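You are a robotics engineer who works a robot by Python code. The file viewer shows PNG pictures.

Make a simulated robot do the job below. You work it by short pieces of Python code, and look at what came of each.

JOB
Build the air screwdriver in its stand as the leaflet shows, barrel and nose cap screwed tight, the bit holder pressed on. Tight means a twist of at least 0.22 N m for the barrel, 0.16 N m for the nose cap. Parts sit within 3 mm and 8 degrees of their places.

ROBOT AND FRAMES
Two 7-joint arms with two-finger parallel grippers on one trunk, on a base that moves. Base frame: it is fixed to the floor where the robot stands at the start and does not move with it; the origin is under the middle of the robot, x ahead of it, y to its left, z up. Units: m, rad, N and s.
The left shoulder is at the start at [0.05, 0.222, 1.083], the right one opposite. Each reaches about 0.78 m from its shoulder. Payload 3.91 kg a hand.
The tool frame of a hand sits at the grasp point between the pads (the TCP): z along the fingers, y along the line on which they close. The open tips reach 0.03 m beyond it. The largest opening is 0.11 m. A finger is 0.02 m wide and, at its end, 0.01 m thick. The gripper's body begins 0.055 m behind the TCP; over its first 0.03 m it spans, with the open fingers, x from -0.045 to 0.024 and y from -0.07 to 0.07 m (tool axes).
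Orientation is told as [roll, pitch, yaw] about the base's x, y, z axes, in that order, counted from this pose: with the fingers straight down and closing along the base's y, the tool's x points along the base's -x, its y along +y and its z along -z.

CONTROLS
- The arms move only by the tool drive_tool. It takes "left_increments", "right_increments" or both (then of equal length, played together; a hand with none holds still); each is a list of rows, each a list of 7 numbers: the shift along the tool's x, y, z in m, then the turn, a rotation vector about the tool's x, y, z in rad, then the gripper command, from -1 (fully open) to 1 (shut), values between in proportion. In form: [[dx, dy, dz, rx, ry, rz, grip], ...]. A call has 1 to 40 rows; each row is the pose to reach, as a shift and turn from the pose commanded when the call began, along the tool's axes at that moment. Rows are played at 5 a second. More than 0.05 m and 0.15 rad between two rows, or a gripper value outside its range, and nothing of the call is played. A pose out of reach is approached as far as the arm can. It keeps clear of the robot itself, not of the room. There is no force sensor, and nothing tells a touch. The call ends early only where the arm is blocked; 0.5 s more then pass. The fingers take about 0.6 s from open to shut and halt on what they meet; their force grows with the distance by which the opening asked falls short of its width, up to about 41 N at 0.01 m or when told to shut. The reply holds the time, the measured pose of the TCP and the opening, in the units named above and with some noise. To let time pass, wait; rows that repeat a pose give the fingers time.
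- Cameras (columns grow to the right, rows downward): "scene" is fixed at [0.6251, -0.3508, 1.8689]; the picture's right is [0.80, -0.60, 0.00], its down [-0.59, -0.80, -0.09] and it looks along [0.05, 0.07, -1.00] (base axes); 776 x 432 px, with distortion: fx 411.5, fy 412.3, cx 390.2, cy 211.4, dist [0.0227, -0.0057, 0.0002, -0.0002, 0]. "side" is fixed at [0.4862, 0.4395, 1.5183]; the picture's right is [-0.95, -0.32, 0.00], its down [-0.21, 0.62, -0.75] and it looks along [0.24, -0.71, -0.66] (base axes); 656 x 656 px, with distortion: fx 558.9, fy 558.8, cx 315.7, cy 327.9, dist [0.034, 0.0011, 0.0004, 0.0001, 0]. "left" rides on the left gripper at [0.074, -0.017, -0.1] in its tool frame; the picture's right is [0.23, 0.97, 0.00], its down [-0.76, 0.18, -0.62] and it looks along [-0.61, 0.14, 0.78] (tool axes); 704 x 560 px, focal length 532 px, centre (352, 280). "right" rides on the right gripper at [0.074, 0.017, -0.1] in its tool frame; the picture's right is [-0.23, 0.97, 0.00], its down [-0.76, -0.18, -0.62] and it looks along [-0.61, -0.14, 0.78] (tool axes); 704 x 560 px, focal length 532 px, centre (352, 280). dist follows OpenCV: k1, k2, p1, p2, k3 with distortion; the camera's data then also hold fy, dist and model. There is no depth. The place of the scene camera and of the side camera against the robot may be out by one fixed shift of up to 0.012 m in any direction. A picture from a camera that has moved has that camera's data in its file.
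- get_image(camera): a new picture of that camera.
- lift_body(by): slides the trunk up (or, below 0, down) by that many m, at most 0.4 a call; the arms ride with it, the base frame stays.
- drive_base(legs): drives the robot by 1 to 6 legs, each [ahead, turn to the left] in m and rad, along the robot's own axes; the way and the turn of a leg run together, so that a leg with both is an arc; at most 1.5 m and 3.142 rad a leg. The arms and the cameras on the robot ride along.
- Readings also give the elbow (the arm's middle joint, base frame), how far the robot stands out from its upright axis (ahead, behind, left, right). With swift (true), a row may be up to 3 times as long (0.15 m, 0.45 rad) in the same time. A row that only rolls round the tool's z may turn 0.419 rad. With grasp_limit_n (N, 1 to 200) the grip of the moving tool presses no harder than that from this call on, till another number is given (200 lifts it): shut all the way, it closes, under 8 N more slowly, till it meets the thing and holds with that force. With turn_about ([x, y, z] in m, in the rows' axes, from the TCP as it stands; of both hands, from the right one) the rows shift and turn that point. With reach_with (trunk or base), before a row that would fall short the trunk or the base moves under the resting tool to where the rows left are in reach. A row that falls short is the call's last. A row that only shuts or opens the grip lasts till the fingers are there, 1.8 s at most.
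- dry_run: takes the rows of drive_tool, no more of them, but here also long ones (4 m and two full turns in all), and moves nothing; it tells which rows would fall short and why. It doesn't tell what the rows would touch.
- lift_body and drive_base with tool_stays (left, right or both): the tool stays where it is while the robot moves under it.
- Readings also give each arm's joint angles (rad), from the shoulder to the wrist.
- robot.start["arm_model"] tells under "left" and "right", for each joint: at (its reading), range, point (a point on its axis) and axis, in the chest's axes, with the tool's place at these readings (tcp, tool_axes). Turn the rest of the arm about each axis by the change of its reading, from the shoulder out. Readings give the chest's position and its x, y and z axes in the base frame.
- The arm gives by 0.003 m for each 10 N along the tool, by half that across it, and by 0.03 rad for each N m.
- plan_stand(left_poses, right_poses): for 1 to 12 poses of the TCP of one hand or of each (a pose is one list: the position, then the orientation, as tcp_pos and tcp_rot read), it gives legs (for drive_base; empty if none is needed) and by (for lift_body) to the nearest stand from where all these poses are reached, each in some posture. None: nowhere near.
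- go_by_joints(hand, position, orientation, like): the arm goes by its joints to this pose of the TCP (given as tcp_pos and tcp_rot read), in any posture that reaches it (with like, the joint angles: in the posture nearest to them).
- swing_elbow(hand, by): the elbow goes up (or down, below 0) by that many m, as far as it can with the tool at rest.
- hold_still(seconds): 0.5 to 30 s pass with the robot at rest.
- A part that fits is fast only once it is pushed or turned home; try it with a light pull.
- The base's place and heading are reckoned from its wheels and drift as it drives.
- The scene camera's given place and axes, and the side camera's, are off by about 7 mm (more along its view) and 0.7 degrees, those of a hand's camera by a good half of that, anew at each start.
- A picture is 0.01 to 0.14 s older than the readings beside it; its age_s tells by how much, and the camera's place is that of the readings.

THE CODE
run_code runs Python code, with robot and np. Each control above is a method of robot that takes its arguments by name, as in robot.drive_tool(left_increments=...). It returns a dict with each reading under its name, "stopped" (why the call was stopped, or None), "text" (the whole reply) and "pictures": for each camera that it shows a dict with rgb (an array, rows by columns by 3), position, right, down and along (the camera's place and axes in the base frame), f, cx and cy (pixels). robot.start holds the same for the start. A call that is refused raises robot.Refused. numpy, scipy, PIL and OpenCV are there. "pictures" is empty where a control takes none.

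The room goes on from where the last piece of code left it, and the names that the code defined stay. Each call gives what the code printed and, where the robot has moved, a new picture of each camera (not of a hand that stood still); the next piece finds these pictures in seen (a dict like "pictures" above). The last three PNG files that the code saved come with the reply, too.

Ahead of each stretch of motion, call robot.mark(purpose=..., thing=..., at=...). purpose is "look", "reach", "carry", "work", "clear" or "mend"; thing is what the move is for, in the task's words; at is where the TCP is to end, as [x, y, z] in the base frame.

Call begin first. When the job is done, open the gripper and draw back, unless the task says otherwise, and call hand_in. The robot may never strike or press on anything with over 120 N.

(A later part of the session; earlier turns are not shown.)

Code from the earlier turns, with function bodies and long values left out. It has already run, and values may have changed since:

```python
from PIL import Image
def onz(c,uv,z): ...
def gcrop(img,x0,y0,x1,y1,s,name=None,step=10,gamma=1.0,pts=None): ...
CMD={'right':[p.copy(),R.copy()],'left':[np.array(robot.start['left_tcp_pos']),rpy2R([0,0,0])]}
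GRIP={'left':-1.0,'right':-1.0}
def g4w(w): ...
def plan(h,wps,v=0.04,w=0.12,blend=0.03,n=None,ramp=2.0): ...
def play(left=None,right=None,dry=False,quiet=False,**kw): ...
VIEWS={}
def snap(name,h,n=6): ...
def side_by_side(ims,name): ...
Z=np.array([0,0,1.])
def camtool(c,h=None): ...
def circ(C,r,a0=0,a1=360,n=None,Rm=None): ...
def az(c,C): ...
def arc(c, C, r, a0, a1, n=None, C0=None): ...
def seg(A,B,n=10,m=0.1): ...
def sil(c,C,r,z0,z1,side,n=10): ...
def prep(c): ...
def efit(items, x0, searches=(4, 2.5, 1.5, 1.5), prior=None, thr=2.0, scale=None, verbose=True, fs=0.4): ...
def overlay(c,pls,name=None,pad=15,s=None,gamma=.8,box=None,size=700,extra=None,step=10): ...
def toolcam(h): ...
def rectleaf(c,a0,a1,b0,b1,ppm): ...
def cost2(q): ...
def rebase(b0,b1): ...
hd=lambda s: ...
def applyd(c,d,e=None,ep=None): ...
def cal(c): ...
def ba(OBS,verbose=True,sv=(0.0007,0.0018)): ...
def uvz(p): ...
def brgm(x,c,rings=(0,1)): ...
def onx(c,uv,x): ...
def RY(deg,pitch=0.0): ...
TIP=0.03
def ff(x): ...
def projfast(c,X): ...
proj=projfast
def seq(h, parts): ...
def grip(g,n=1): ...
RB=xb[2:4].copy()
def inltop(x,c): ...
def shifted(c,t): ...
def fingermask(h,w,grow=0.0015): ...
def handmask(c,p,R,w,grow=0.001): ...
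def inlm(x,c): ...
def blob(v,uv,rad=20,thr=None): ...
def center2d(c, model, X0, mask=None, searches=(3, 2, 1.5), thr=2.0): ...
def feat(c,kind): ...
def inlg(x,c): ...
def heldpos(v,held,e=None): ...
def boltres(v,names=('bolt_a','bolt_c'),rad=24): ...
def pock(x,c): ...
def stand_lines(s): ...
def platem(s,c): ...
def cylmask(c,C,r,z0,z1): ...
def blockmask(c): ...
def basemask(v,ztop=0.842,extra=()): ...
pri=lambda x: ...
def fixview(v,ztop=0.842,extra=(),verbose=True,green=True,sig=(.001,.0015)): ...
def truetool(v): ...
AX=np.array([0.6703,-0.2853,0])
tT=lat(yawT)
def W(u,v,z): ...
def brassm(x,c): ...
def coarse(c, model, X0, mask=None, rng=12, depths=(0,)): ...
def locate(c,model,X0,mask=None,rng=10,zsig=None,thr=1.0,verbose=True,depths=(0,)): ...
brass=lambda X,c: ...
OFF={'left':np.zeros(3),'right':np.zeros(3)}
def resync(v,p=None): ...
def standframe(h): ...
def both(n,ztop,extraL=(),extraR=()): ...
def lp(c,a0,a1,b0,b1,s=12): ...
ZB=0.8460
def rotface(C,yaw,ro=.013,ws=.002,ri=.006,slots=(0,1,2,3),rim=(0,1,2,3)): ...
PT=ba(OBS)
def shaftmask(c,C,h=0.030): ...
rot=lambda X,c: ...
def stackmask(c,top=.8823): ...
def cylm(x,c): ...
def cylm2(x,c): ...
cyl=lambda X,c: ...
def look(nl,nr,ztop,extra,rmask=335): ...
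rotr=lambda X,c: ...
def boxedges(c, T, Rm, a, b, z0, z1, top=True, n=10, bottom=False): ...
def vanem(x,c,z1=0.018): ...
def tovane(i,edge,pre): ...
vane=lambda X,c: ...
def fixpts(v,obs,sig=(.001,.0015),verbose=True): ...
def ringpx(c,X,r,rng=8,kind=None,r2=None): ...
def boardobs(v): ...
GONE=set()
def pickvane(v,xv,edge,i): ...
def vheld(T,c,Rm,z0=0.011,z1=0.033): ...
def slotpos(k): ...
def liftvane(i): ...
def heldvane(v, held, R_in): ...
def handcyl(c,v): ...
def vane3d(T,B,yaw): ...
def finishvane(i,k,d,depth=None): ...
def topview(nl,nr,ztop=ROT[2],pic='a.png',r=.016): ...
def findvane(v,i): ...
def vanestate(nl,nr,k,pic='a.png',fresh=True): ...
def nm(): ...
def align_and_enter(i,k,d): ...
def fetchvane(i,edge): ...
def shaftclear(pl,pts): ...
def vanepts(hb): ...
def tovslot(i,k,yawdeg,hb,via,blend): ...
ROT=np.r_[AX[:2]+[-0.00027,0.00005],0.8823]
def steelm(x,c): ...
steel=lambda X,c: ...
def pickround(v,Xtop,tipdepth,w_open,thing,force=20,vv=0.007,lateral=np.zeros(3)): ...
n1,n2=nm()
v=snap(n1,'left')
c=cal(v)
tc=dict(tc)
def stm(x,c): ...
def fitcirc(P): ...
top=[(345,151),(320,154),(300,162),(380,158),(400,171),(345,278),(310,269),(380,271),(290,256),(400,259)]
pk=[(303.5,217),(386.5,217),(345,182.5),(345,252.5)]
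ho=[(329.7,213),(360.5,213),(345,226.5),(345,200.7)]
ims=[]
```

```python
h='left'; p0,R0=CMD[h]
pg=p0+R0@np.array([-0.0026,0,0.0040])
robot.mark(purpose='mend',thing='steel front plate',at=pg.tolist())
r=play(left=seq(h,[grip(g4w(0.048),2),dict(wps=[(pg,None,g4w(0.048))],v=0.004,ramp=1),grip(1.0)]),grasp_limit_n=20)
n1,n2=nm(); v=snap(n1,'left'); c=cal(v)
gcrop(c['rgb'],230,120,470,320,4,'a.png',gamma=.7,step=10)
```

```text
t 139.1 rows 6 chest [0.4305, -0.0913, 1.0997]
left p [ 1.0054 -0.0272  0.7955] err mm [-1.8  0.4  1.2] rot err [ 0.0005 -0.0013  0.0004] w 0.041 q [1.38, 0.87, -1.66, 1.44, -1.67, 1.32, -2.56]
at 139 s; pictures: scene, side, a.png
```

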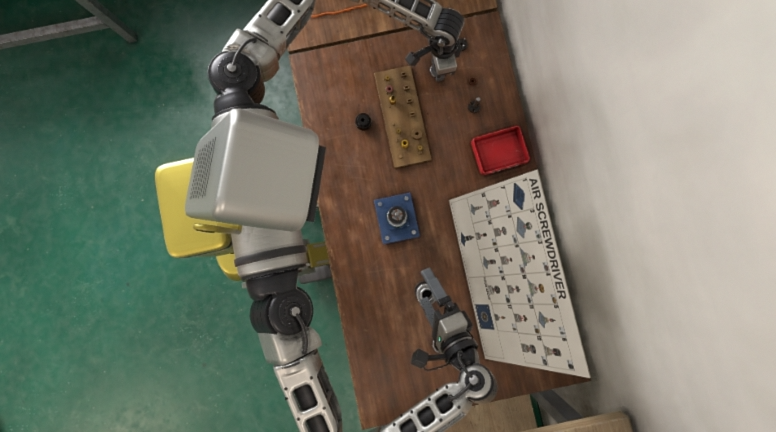

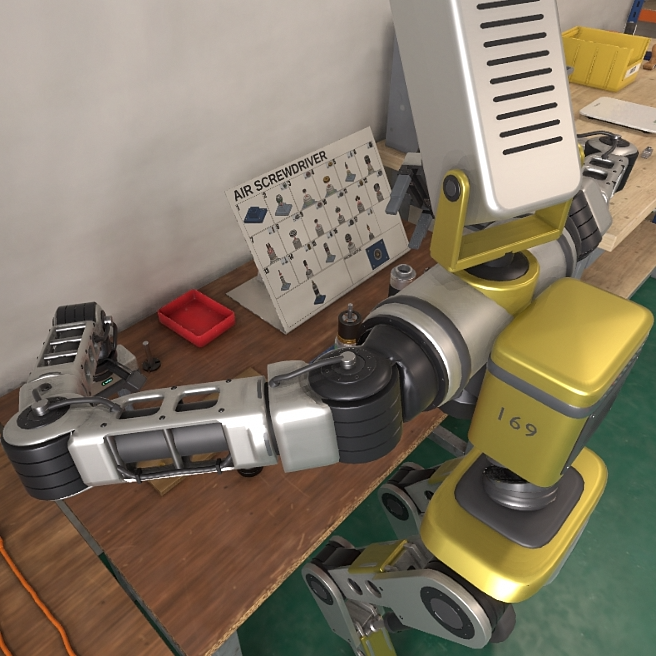

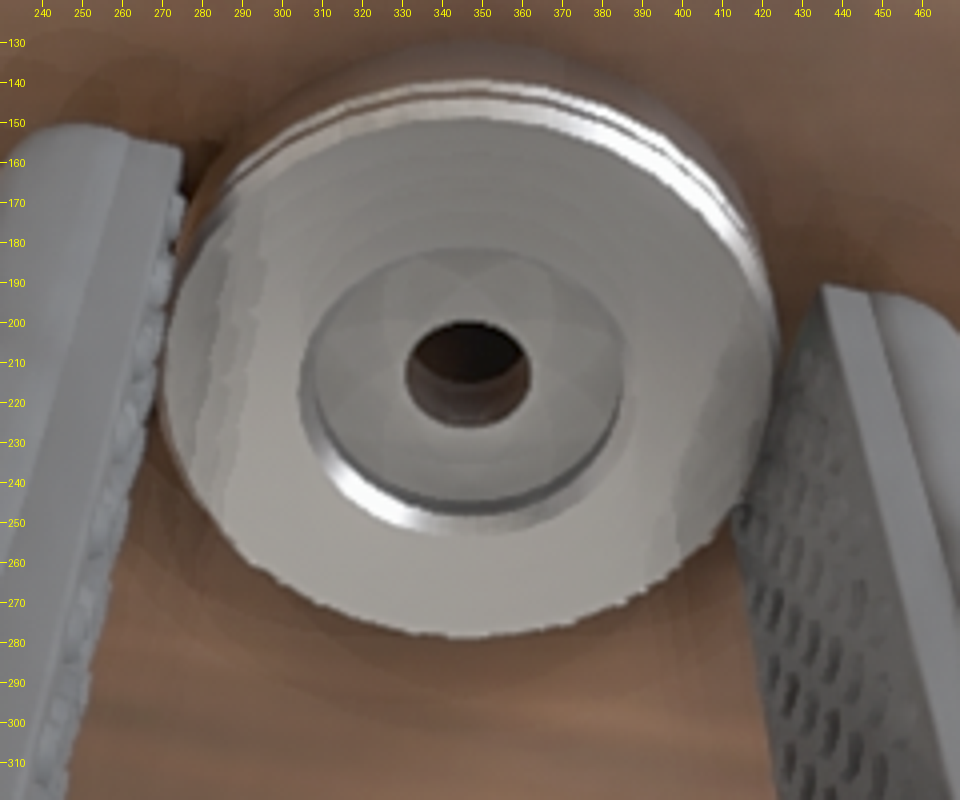

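```python
tc=dict(toolcam('left')); tc['rgb']=v['rgb']; tc.pop('_g',None); prep(tc)
def stm(x,c):
    C=np.array([x[0],x[1],x[2]]); rt,rp,rh,dh=x[3:7]
    return [circ(C,rt,-55,40),circ(C,rp,n=36),circ(C+Z*dh,rh,60,300,n=20),circ(C,x[7],130,215)]
for z0 in (0.023,0.024,0.025):
    P0=onz(tc,np.array([346.5,217.]),z0)
    x=efit([(tc,stm)],[P0[0],P0[1],z0,.0201,.0112,.0043,.002,.0202],searches=(2,1.5,1.5),thr=1,prior=lambda x:[(x[2]-z0)*1e5])
overlay(tc,stm(x,tc)+[circ(x[:3]+Z*.001,.021,n=60),circ(x[:3]+Z*.008,.021,-60,40)],'a.png',gamma=.6,size=900)
```

```text
n [80] of [81] med 0.13 x [0.0001, -0.0003, 0.023, 0.0209, 0.0111, 0.0042, 0.003, 0.02] sd mm [0.03, 0.02, 0.0, 0.05, 0.02, 0.03, 0.1, 0.06]
n [80] of [81] med 0.13 x [-0.0005, -0.0002, 0.024, 0.021, 0.0112, 0.0042, 0.003, 0.0201] sd mm [0.03, 0.02, 0.0, 0.05, 0.02, 0.03, 0.1, 0.06]
n [80] of [81] med 0.13 x [-0.0012, -0.0001, 0.025, 0.0212, 0.0113, 0.0042, 0.003, 0.0203] sd mm [0.03, 0.02, 0.0, 0.05, 0.02, 0.03, 0.1, 0.06]
at 139 s; pictures: a.png
```

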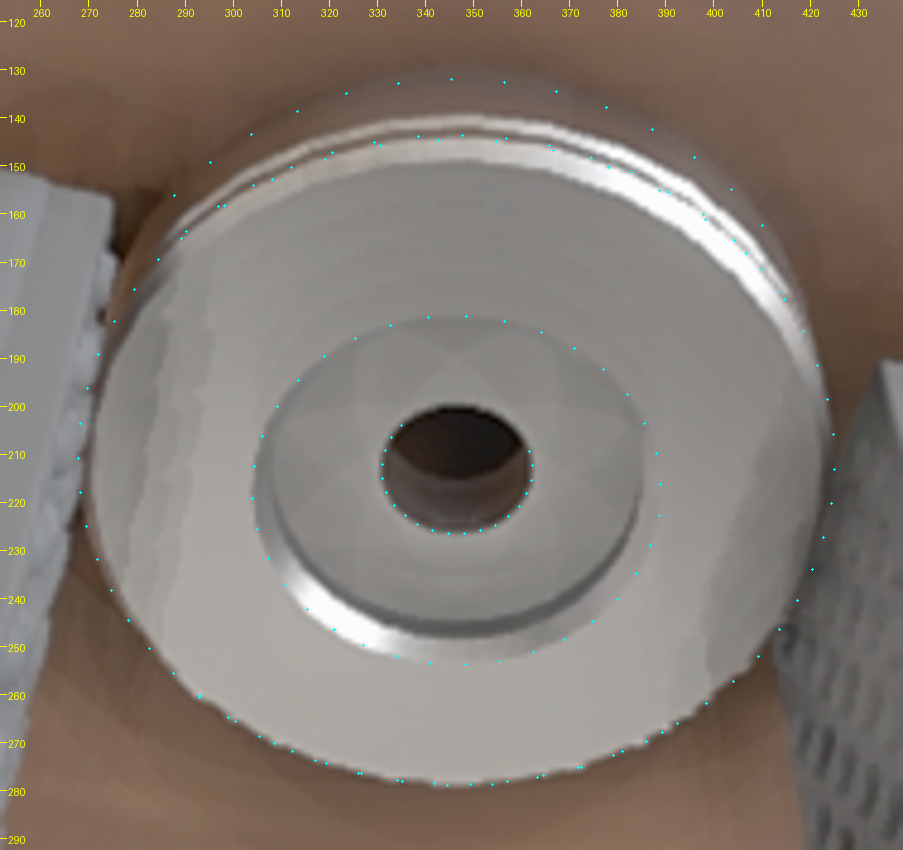

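```python
held=np.array([-0.0005,-0.0002,0.024]); ST_T=0.009
standframe('left'); h='left'; p0,R0=CMD[h]; R1=RY(0)
SH=np.r_[ROT[:2],0.9113]
pt=SH+Z*(0.004+ST_T)-R1@held
pl=plan(h,[(p0+Z*0.06,),(pt+Z*0.03+(p0-pt)*np.array([.2,.2,0]),R1),(pt+Z*0.012,R1),(pt,R1)],v=[0.03,0.045,0.03,0.008],blend=0.03)
print(len(pl),pt, shaftclear(pl,np.array([held+[0.021*np.cos(a),0.021*np.sin(a),ST_T] for a in np.linspace(0,6.28,24)])))
play(left=pl,dry=True)
robot.mark(purpose='carry',thing='steel front plate',at=pt.tolist())
r=play(left=pl)
def lk(ztop=0.8823,extra=lambda c:[]):
    return look(*nm(),0.847,lambda c:[cylmask(c,AX,.024,ZB,ztop),shaftmask(c,ROT)]+extra(c))
vl,vr,c,cr=lk(extra=lambda c:[cylmask(c,AX,.024,.912,.928)])
Image.fromarray(c['rgb']).save('b.png')
U=proj(cr,SH); gcrop(cr['rgb'],U[0]-70,U[1]-70,U[0]+70,U[1]+70,6,'a.png',gamma=.7)
```

```text
17 [ 0.6696614 -0.2848574  0.9483   ] 0.14971692770822076
17 rows; every row is in reach
t 142.9 rows 17 chest [0.4307, -0.0918, 1.0975]
left p [ 0.6685 -0.2864  0.9469] err mm [-1.2 -1.5 -1.4] rot err [ 0.0005 -0.0013  0.0004] w 0.0407 q [1.71, 0.02, -1.56, 1.83, -1.43, 1.56, -1.34]
fix left [ 0.  -0.6 -0.2 -0.6 -0.1  0.8] n [41, 32] true-cmd [ 0.65 -0.46 -1.18] [ 1.2 -1.5  0.8]
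at 143 s; pictures: scene, left, side, b.png, a.png
```

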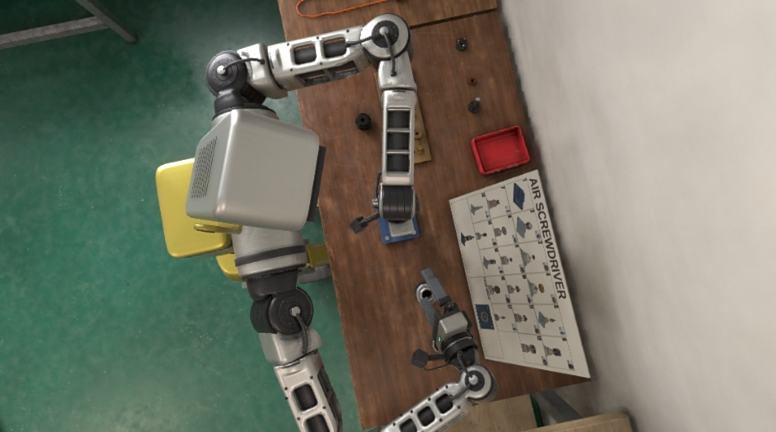

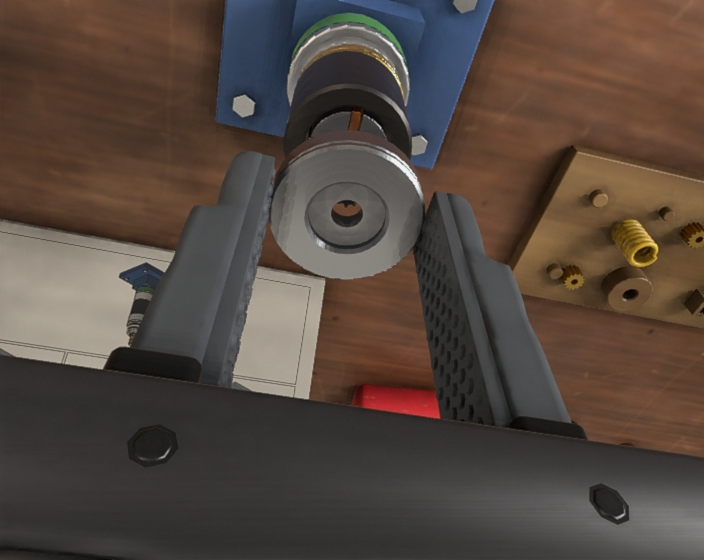

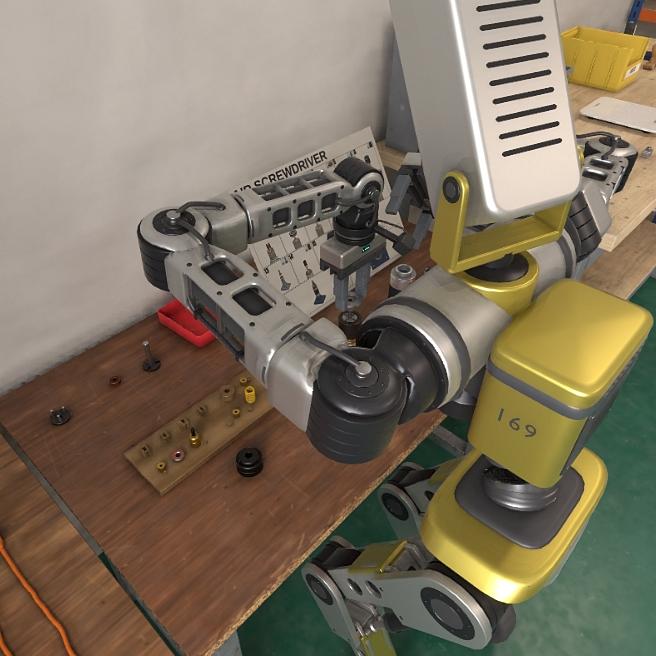

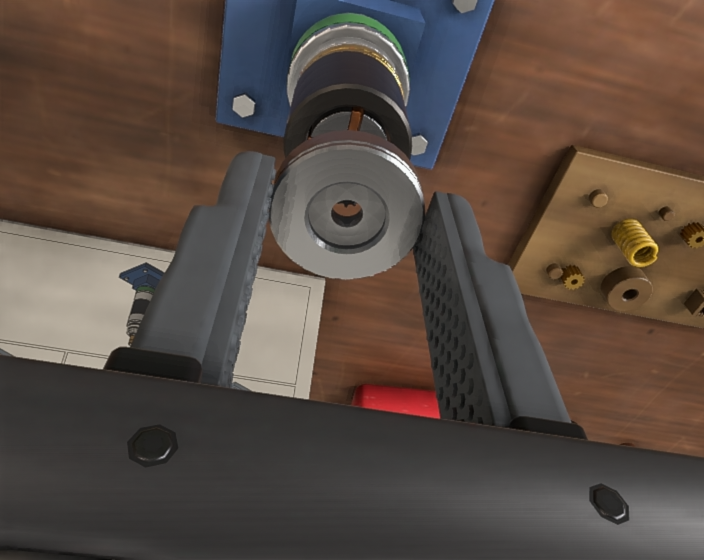

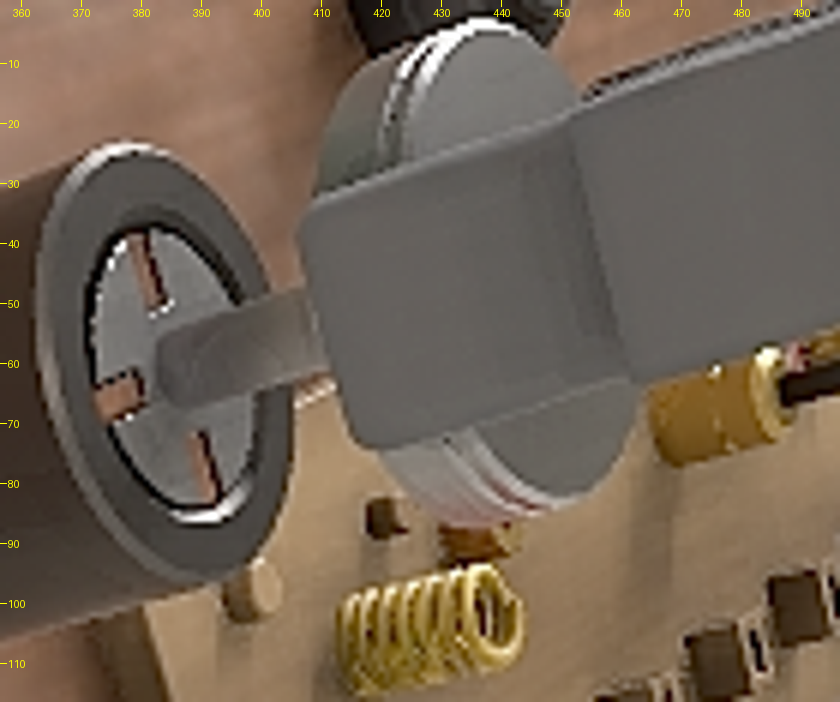

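```python
def steelL(C,c): 
    C=np.array(C[:3]); b=az(c,C)
    return [circ(C,.0112,n=36),arc(c,C-Z*.003,.00422,60,300,n=20),arc(c,C,.0201,135,225)]
def steelR(C,c):
    C=np.array(C[:3])
    return [arc(c,C,.0201,95,150,n=14),arc(c,C,.0201,210,265,n=14),sil(c,C,.0209,C[2]-.008,C[2]-.002,1,6),sil(c,C,.0209,C[2]-.008,C[2]-.002,-1,6)]
pt_,Rt_=truetool(vl); X0=pt_+Rt_@held; print('pred',((X0-SH)*1000).round(2))
hm=handmask(cr,pt_,Rt_,vl['w'])
XL=efit([(c,steelL)],X0,searches=(2,1.5),thr=1)
XB=efit([(c,steelL),(cr,steelR,hm)],X0,searches=(2,1.5),thr=1)
print('L',((XL-SH)*1000).round(2),'both',((XB-SH)*1000).round(2))
side_by_side([overlay(c,steelL(XB,c)+[circ(SH,.004)],gamma=.7),overlay(cr,steelR(XB,cr)+[sil(cr,ROT,.004,ROT[2],.9,1),sil(cr,ROT,.004,ROT[2],.9,-1)],gamma=.7)],'a.png')
```

```text
pred [ 0.69 -0.43 11.82]
n [68] of [68] med 0.11 x [0.6705, -0.2857, 0.9235] sd mm [0.13, 0.04, 0.2]
n [68, 32] of [68, 40] med 0.2 x [0.6709, -0.2858, 0.9229] sd mm [0.06, 0.03, 0.09]
L [ 0.48 -0.4  12.2 ] both [ 0.92 -0.5  11.55]
at 143 s; pictures: a.png
```

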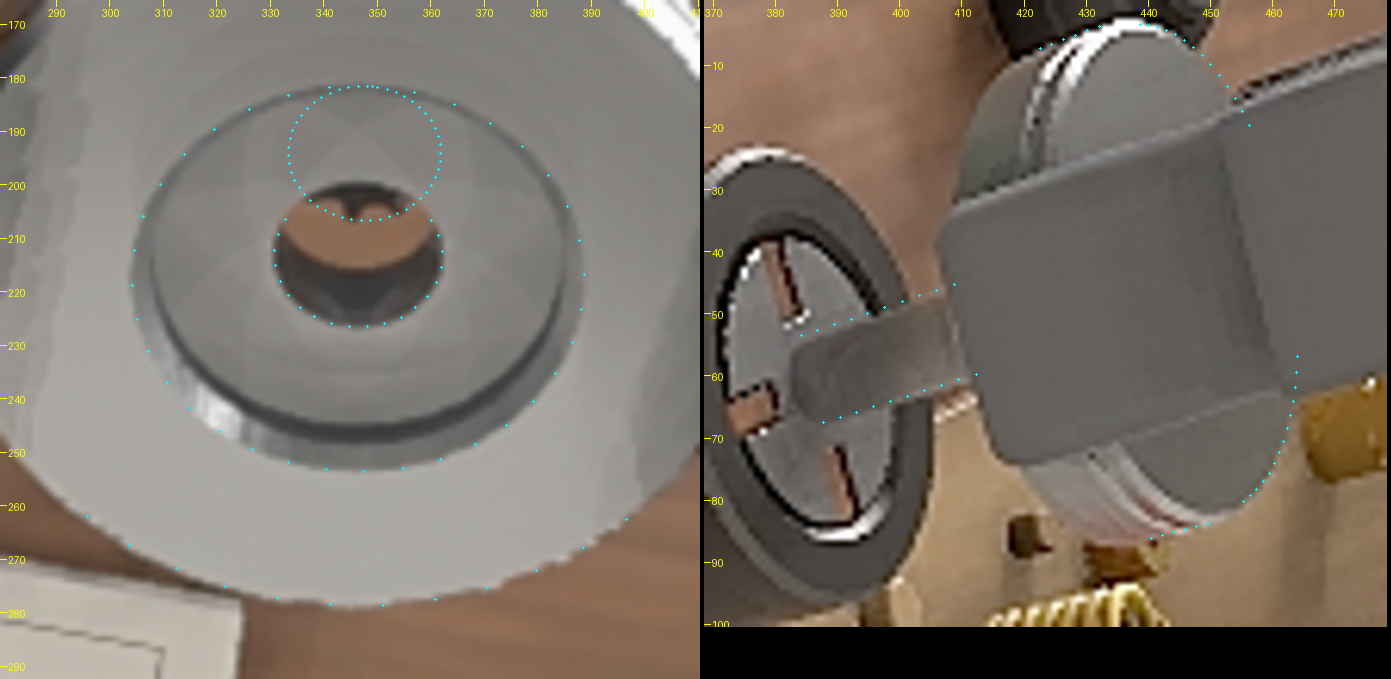

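```python
def nudge(h,d,v=0.003,purpose=None,thing=None,**kw):
    pt=CMD[h][0]+np.array(d)
    if purpose: robot.mark(purpose=purpose,thing=thing,at=pt.tolist())
    return play(**{h:plan(h,[(pt,)],v=v,ramp=1)},**kw)
r=nudge('left',[-.0008,.00047,-.0013],purpose='carry',thing='steel front plate')
def chk(top=.928,show=True):
    global vl,vr,c,cr,XB
    vl,vr,c,cr=lk(extra=lambda c:[cylmask(c,AX,.024,top-.016,top)])
    pt_,Rt_=truetool(vl); X0=pt_+Rt_@held; hm=handmask(cr,pt_,Rt_,vl['w'])
    XL=efit([(c,steelL)],X0,searches=(3,2,1.5),thr=1,verbose=False)
    XB=efit([(c,steelL),(cr,steelR,hm)],XL,searches=(2,1.5),thr=1)
    print('pred',((X0-SH)*1000).round(2),'L',((XL-SH)*1000).round(2),'both',((XB-SH)*1000).round(2),'z',XB[2].round(4))
    side_by_side([overlay(c,steelL(XB,c)+[circ(SH,.004)],gamma=.7),overlay(cr,steelR(XB,cr)+[sil(cr,ROT,.004,ROT[2],.9,1),sil(cr,ROT,.004,ROT[2],.9,-1)],gamma=.7)],'a.png')
chk()
```

```text
t 143.4 rows 2 chest [0.4306, -0.0918, 1.0975]
left p [ 0.6674 -0.2831  0.9486] err mm [-1.5  1.3  1.6] rot err [ 0.0005 -0.0013  0.0004] w 0.0407 q [1.71, 0.02, -1.56, 1.83, -1.43, 1.55, -1.34]
fix left [ 1.6 -1.6  0.8 -0.7 -1.   0.4] n [43, 35] true-cmd [ 0.68 -0.54 -0.18] [ 2.2 -0.4  0.4]
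n [68, 29] of [68, 40] med 0.17 x [0.6701, -0.2853, 0.9227] sd mm [0.06, 0.03, 0.08]
pred [-0.11 -0.02 11.52] L [-3.000e-01  1.000e-02  1.187e+01] both [ 0.02 -0.06 11.36] z 0.9227
at 143 s; pictures: scene, side, a.png
```

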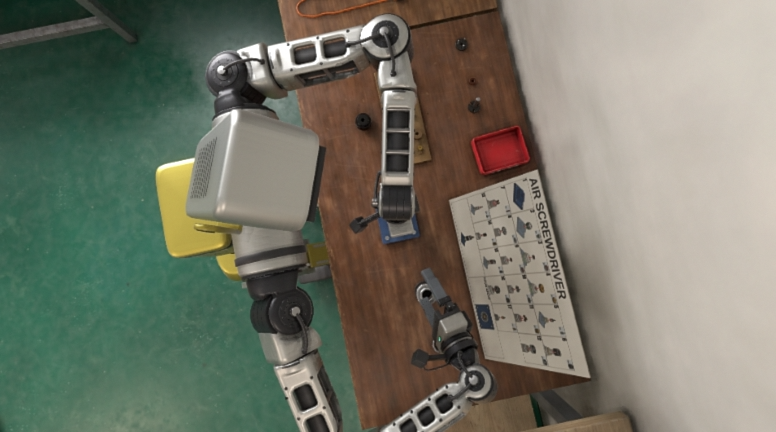

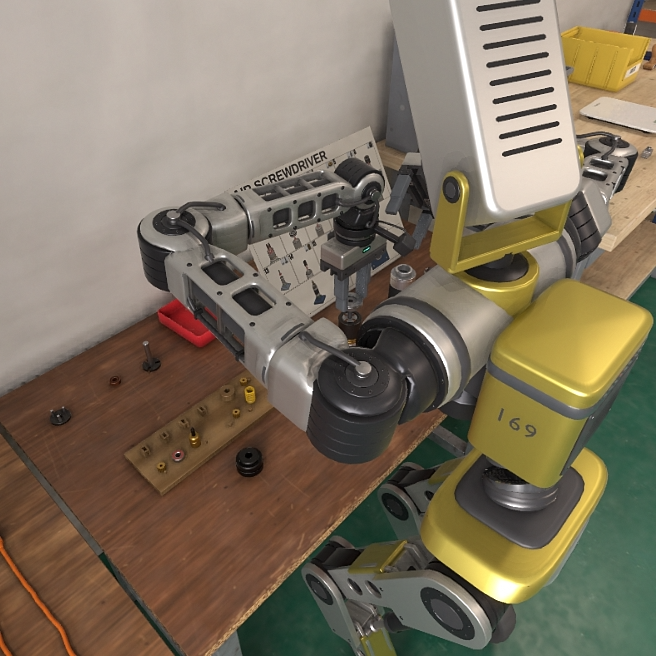

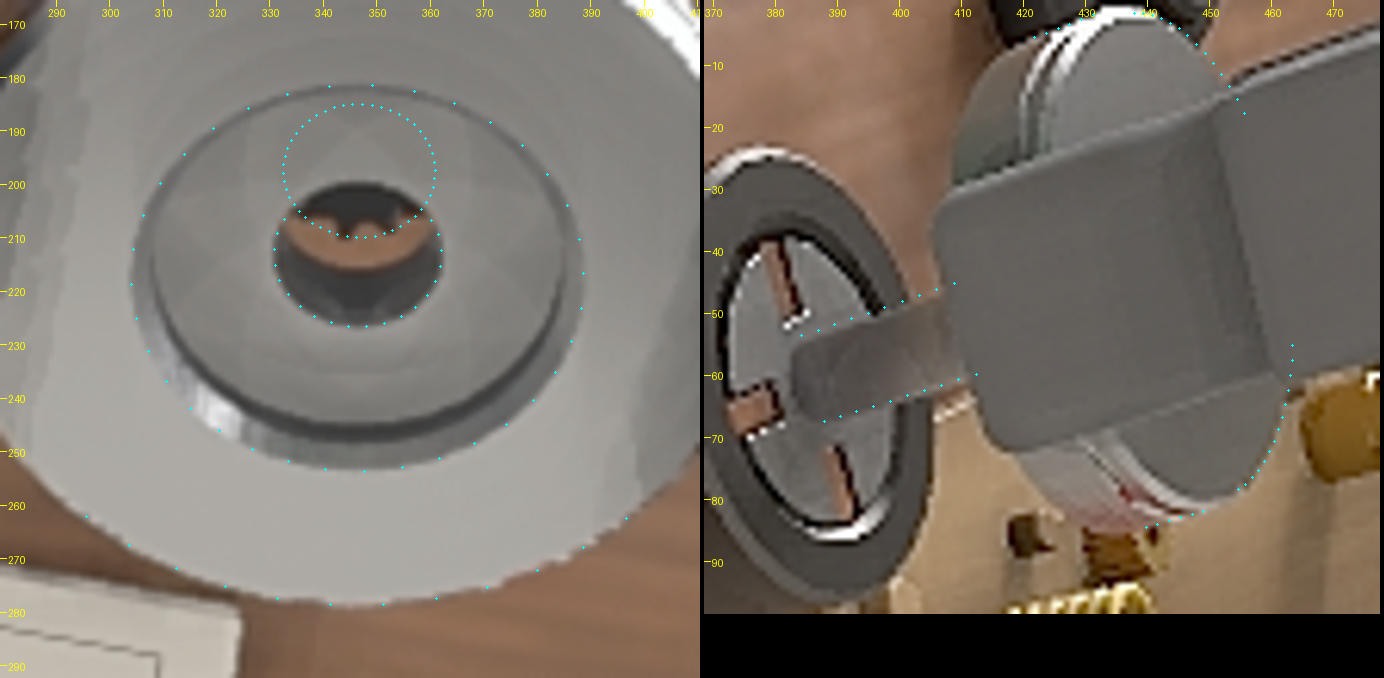

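```python
r=nudge('left',[0,0,-.007],v=0.002,purpose='carry',thing='steel front plate')
chk(.921)
```

```text
t 144.7 rows 5 chest [0.4307, -0.0918, 1.0975]
left p [ 0.6664 -0.2841  0.9389] err mm [-2.5  0.3 -1.1] rot err [ 0.0005 -0.0013  0.0004] w 0.0407 q [1.7, 0.02, -1.57, 1.84, -1.44, 1.54, -1.33]
fix left [-0.1 -0.6 -1.  -0.4  0.   0.2] n [43, 38] true-cmd [-0.24  0.43 -0.3 ] [-0.5 -0.5 -0.3]
n [68, 32] of [68, 40] med 0.25 x [0.6693, -0.2845, 0.9153] sd mm [0.06, 0.03, 0.08]
pred [-1.03  0.89  4.4 ] L [-1.21  0.9   4.73] both [-0.69  0.78  3.97] z 0.9153
at 145 s; pictures: scene, left, side, a.png
```

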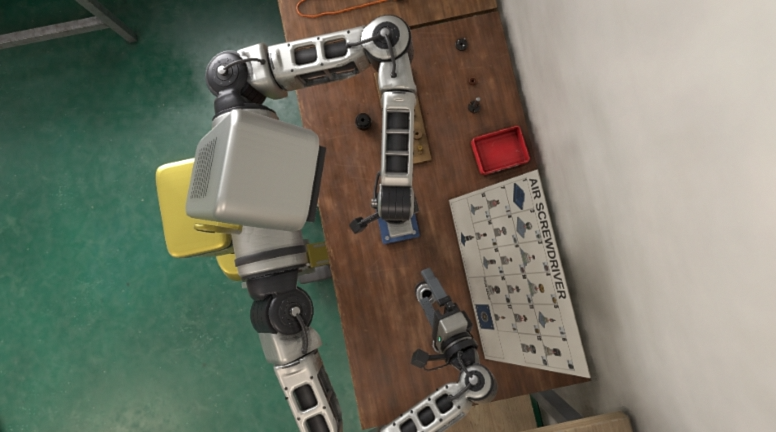

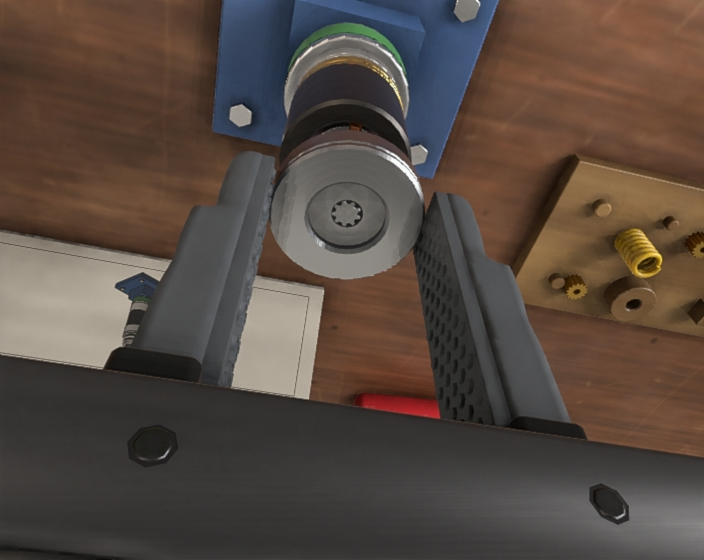

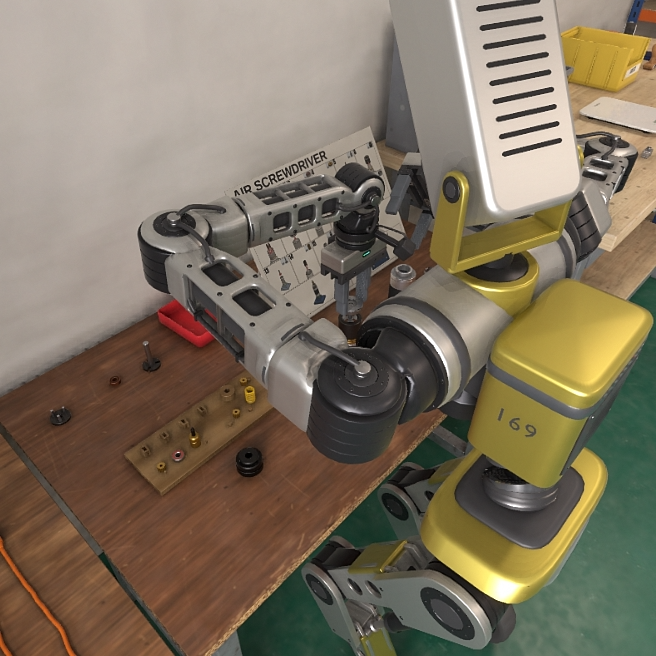

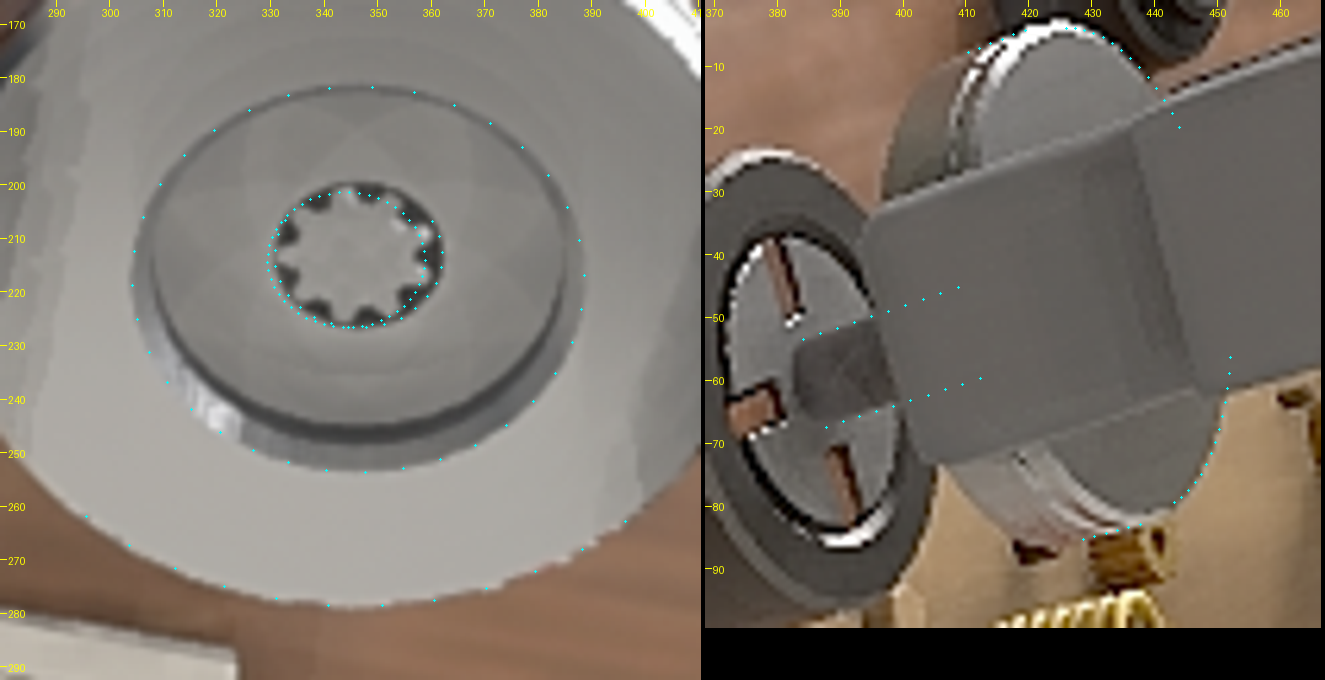

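```python
h='left'; p0=CMD[h][0].copy(); pt=p0+np.array([.0007,-.0007,-.0243])
robot.mark(purpose='carry',thing='steel front plate',at=pt.tolist())
r=play(left=plan(h,[(p0+[.0006,-.0006,-.006],),(pt+Z*.004,),(pt,)],v=[.004,.006,.003],blend=.002,ramp=1.5))
chk(.897)
```

```text
t 146.4 rows 7 chest [0.4305, -0.0916, 1.0976]
left p [ 0.6676 -0.2857  0.9174] err mm [-2.  -0.6  1.7] rot err [ 0.0005 -0.0013  0.0004] w 0.0407 q [1.66, 0.02, -1.61, 1.84, -1.49, 1.51, -1.33]
fix left [ 1.3 -1.3 -0.2 -1.3 -0.4  0.7] n [39, 41] true-cmd [-0.54 -0.1   1.74] [ 0.2 -1.2  0.6]
n [63, 32] of [68, 40] med 0.29 x [0.6697, -0.2857, 0.893] sd mm [0.06, 0.03, 0.1]
pred [ -0.61  -0.33 -17.86] L [ -0.7   -0.33 -17.7 ] both [ -0.34  -0.42 -18.28] z 0.893
at 146 s; pictures: scene, left, side, a.png
```

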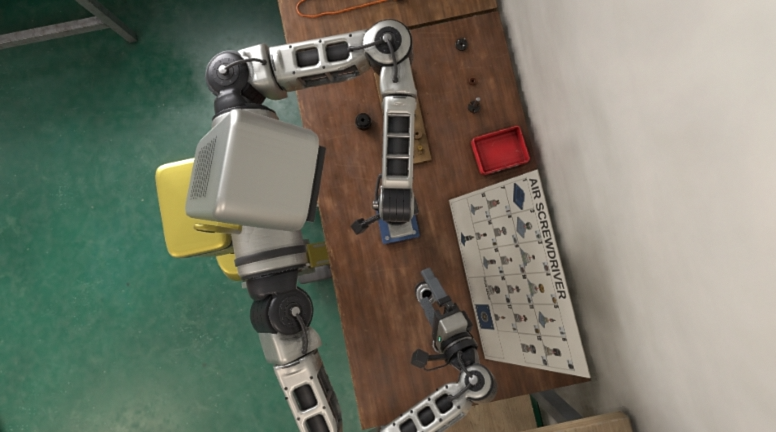

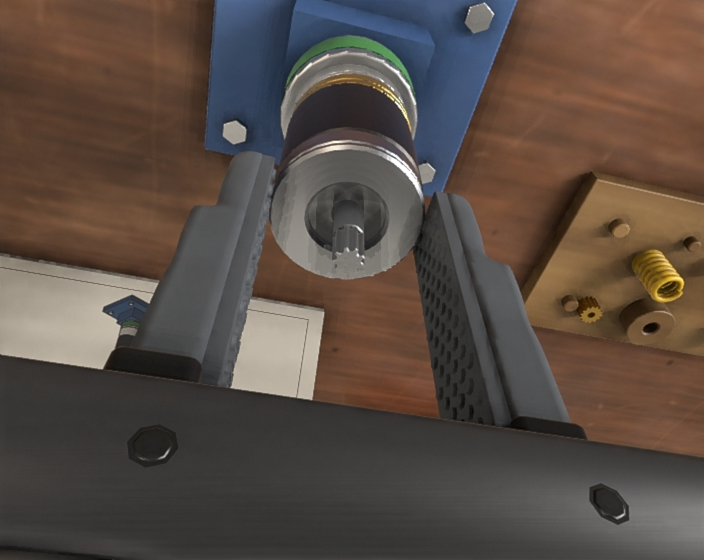

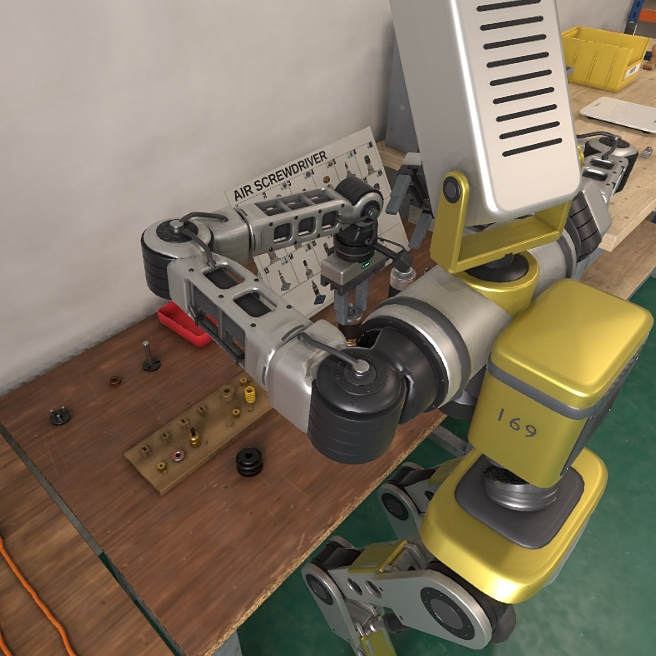

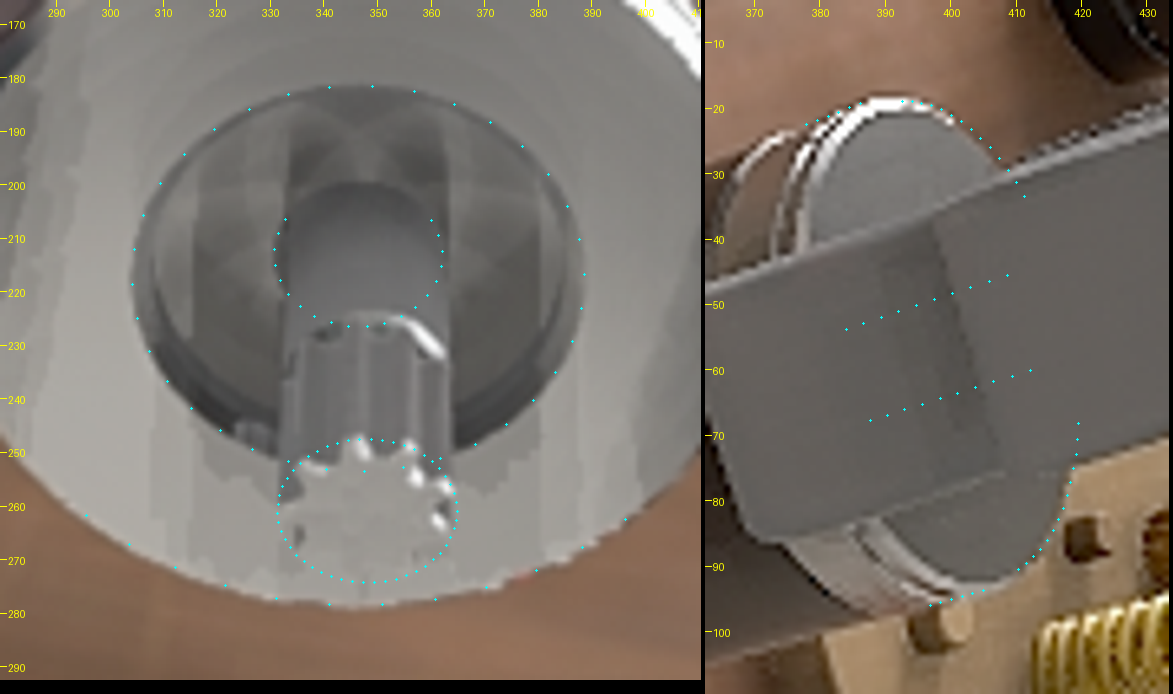

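```python
h='left'; p0=CMD[h][0].copy(); R1=RY(41); B=np.array(PT['brg1']); print(B,uvz(B))
ph=B+Z*(0.014+TIP)
pl=seq(h,[grip(g4w(0.054),2),dict(wps=[(p0+Z*0.045,),(ph+Z*0.075+(p0-ph)*np.array([.15,.15,0]),R1,g4w(0.030)),(ph+Z*0.035,R1,g4w(0.030)),(ph,R1,g4w(0.030))],v=[0.02,0.045,0.03,0.014],blend=0.02)])
print(len(pl)); play(left=pl,dry=True)
robot.mark(purpose='clear',thing='steel front plate',at=(p0+Z*0.045).tolist())
k=5
r=play(left=pl[:2])
robot.mark(purpose='reach',thing='second bearing',at=ph.tolist())
r=play(left=pl[2:])
nl,nr=nm(); v=snap(nl,'left'); vr=snap(nr,'right'); cr=fixview(vr,0.847,extra=[[(335,0),(704,0),(704,130),(335,130)]],green=False,verbose=False)
U=proj(cr,np.r_[AX[:2],0.885]); gcrop(cr['rgb'],U[0]-80,U[1]-60,U[0]+80,U[1]+60,6,'a.png',gamma=.7)
```

```text
[0.8673928  0.00776119 0.77678548] [0.7828 0.3737 0.7768]
18
18 rows; every row is in reach
t 147.2 rows 2 chest [0.4306, -0.0918, 1.0974]
left p [ 0.6673 -0.2845  0.9152] err mm [-2.3  0.6 -0.5] rot err [ 0.0005 -0.0013  0.0004] w 0.0541 q [1.66, 0.02, -1.62, 1.84, -1.5, 1.51, -1.33]
t 150.7 rows 16 chest [0.4307, -0.0918, 1.0974]
left p [0.8657 0.0101 0.8208] err mm [-1.7  2.3  0. ] rot err [ 0.0029  0.0008 -0.0002] w 0.0303 q [1.46, 1.19, -1.77, 2.12, -1.76, 1.34, -1.47]
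at 151 s; pictures: scene, left, side, a.png
```

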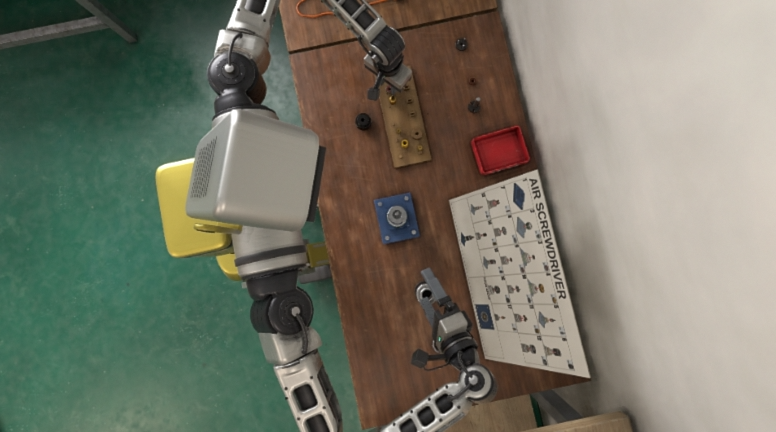

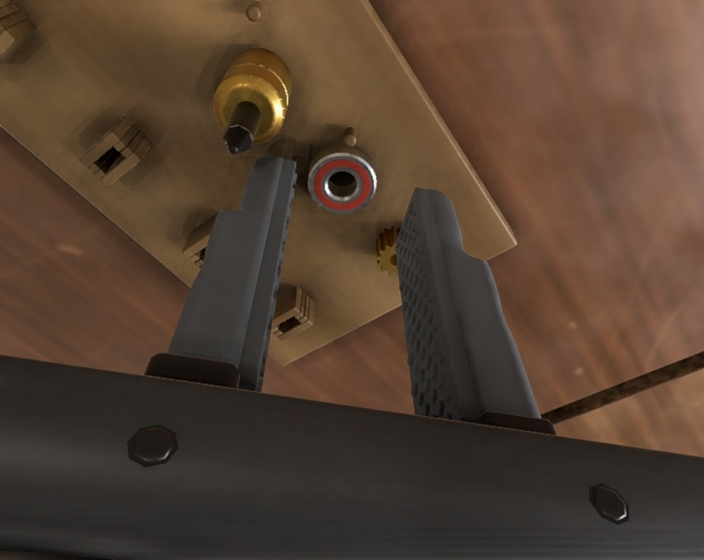

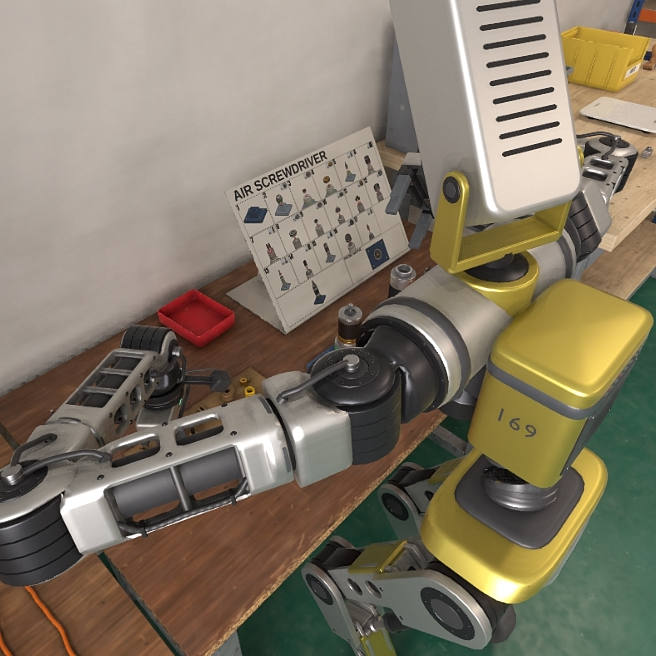

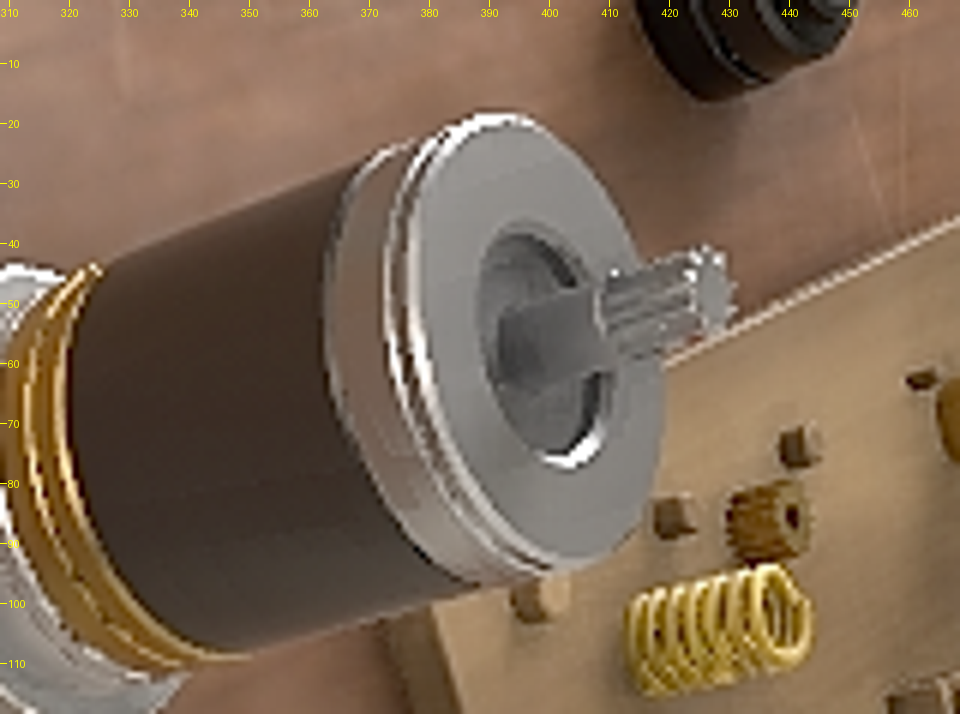

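```python
def steelR2(C,c):
    C=np.array(C[:3])
    return [arc(c,C,.0201,95,165,n=14),arc(c,C,.0201,195,265,n=14),arc(c,C,.0112,-140,140,n=24),sil(c,C,.0209,C[2]-.008,C[2]-.002,1,6),sil(c,C,.0209,C[2]-.008,C[2]-.002,-1,6)]
X=efit([(cr,steelR2)],np.r_[ROT[:2],0.8925],searches=(2,1.5),thr=1,prior=lambda x:[(x[:2]-ROT[:2])@tT[:2]/0.0002*0.4])
print((X-SH)*1000)
im1=overlay(cr,steelR2(X,cr)+[circ(SH,.004)],gamma=.7)
c=cal(v); mL=fingermask('left',v['w'])
bm=lambda X,k: brgm([*X[:3],*RB],k)
XBg=locate(feat(c,'red'),bm,B,mL,rng=10)
XBg2=locate(feat(c,'red'),bm,B,mL,rng=10,zsig=0.0005)
print((XBg-B)*1000,(XBg2-B)*1000, 'tool',(truetool(v)[1].T@(XBg-truetool(v)[0]))*1000)
side_by_side([im1,overlay(c,bm(XBg,c)+[circ(XBg,.01),circ(XBg-Z*.008,.01)],pad=30)],'a.png')
```

```text
n [62] of [64] med 0.27 x [0.6702, -0.2854, 0.8924] sd mm [0.11, 0.18, 0.14]
[  0.14601432  -0.12695745 -18.90448574]
n [64] of [64] med 0.15 x [0.869, 0.0086, 0.7762] sd mm [0.18, 0.09, 0.37]
n [64] of [64] med 0.14 x [0.8689, 0.0085, 0.7763] sd mm [0.15, 0.08, 0.3]
[ 1.59242471  0.80348623 -0.62724294] [ 1.52314609  0.76816476 -0.48388693] tool [-1.96244553 -1.39068994 44.65671388]
at 151 s; pictures: a.png
```

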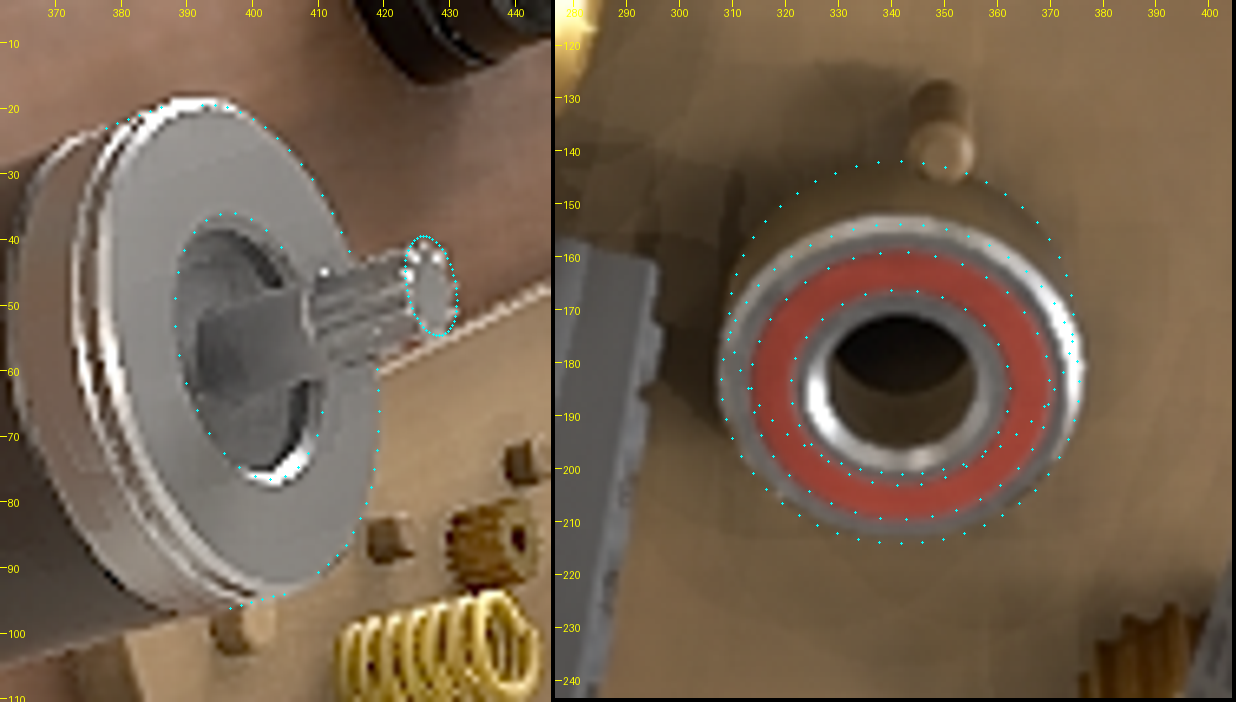

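```python
ZS=0.8924
r=pickround(v,XBg2,0.0044,0.027,'second bearing',force=15)
GONE.add('brg1')
v=snap(nm()[0],'left')
def tcam(v):
    tc=dict(toolcam(v['hand'])); tc['rgb']=v['rgb']; tc.pop('_g',None); prep(tc); return tc
tc=tcam(v); mL=fingermask('left',v['w'])
held=locate(feat(tc,'red'),bm,[0,0,.0256],mL,rng=10)
overlay(tc,bm(held,tc)+[circ(held,.01)],'a.png',pad=40); print(held*1000)
```

```text
shift [  2.1  -0.7 -18.9]
t 153.3 rows 7 chest [0.4306, -0.0918, 1.0974]
left p [0.8673 0.0084 0.8021] err mm [-1.6 -0.1  0.2] rot err [ 0.0043  0.0033 -0.0002] w 0.0191 q [1.42, 1.17, -1.78, 2.09, -1.8, 1.3, -1.47]
n [55] of [64] med 0.22 x [-0.0012, 0.0003, 0.0262] sd mm [0.25, 0.08, 0.44]
[-1.20275392  0.33683488 26.19039099]
at 153 s; pictures: scene, left, side, a.png
```

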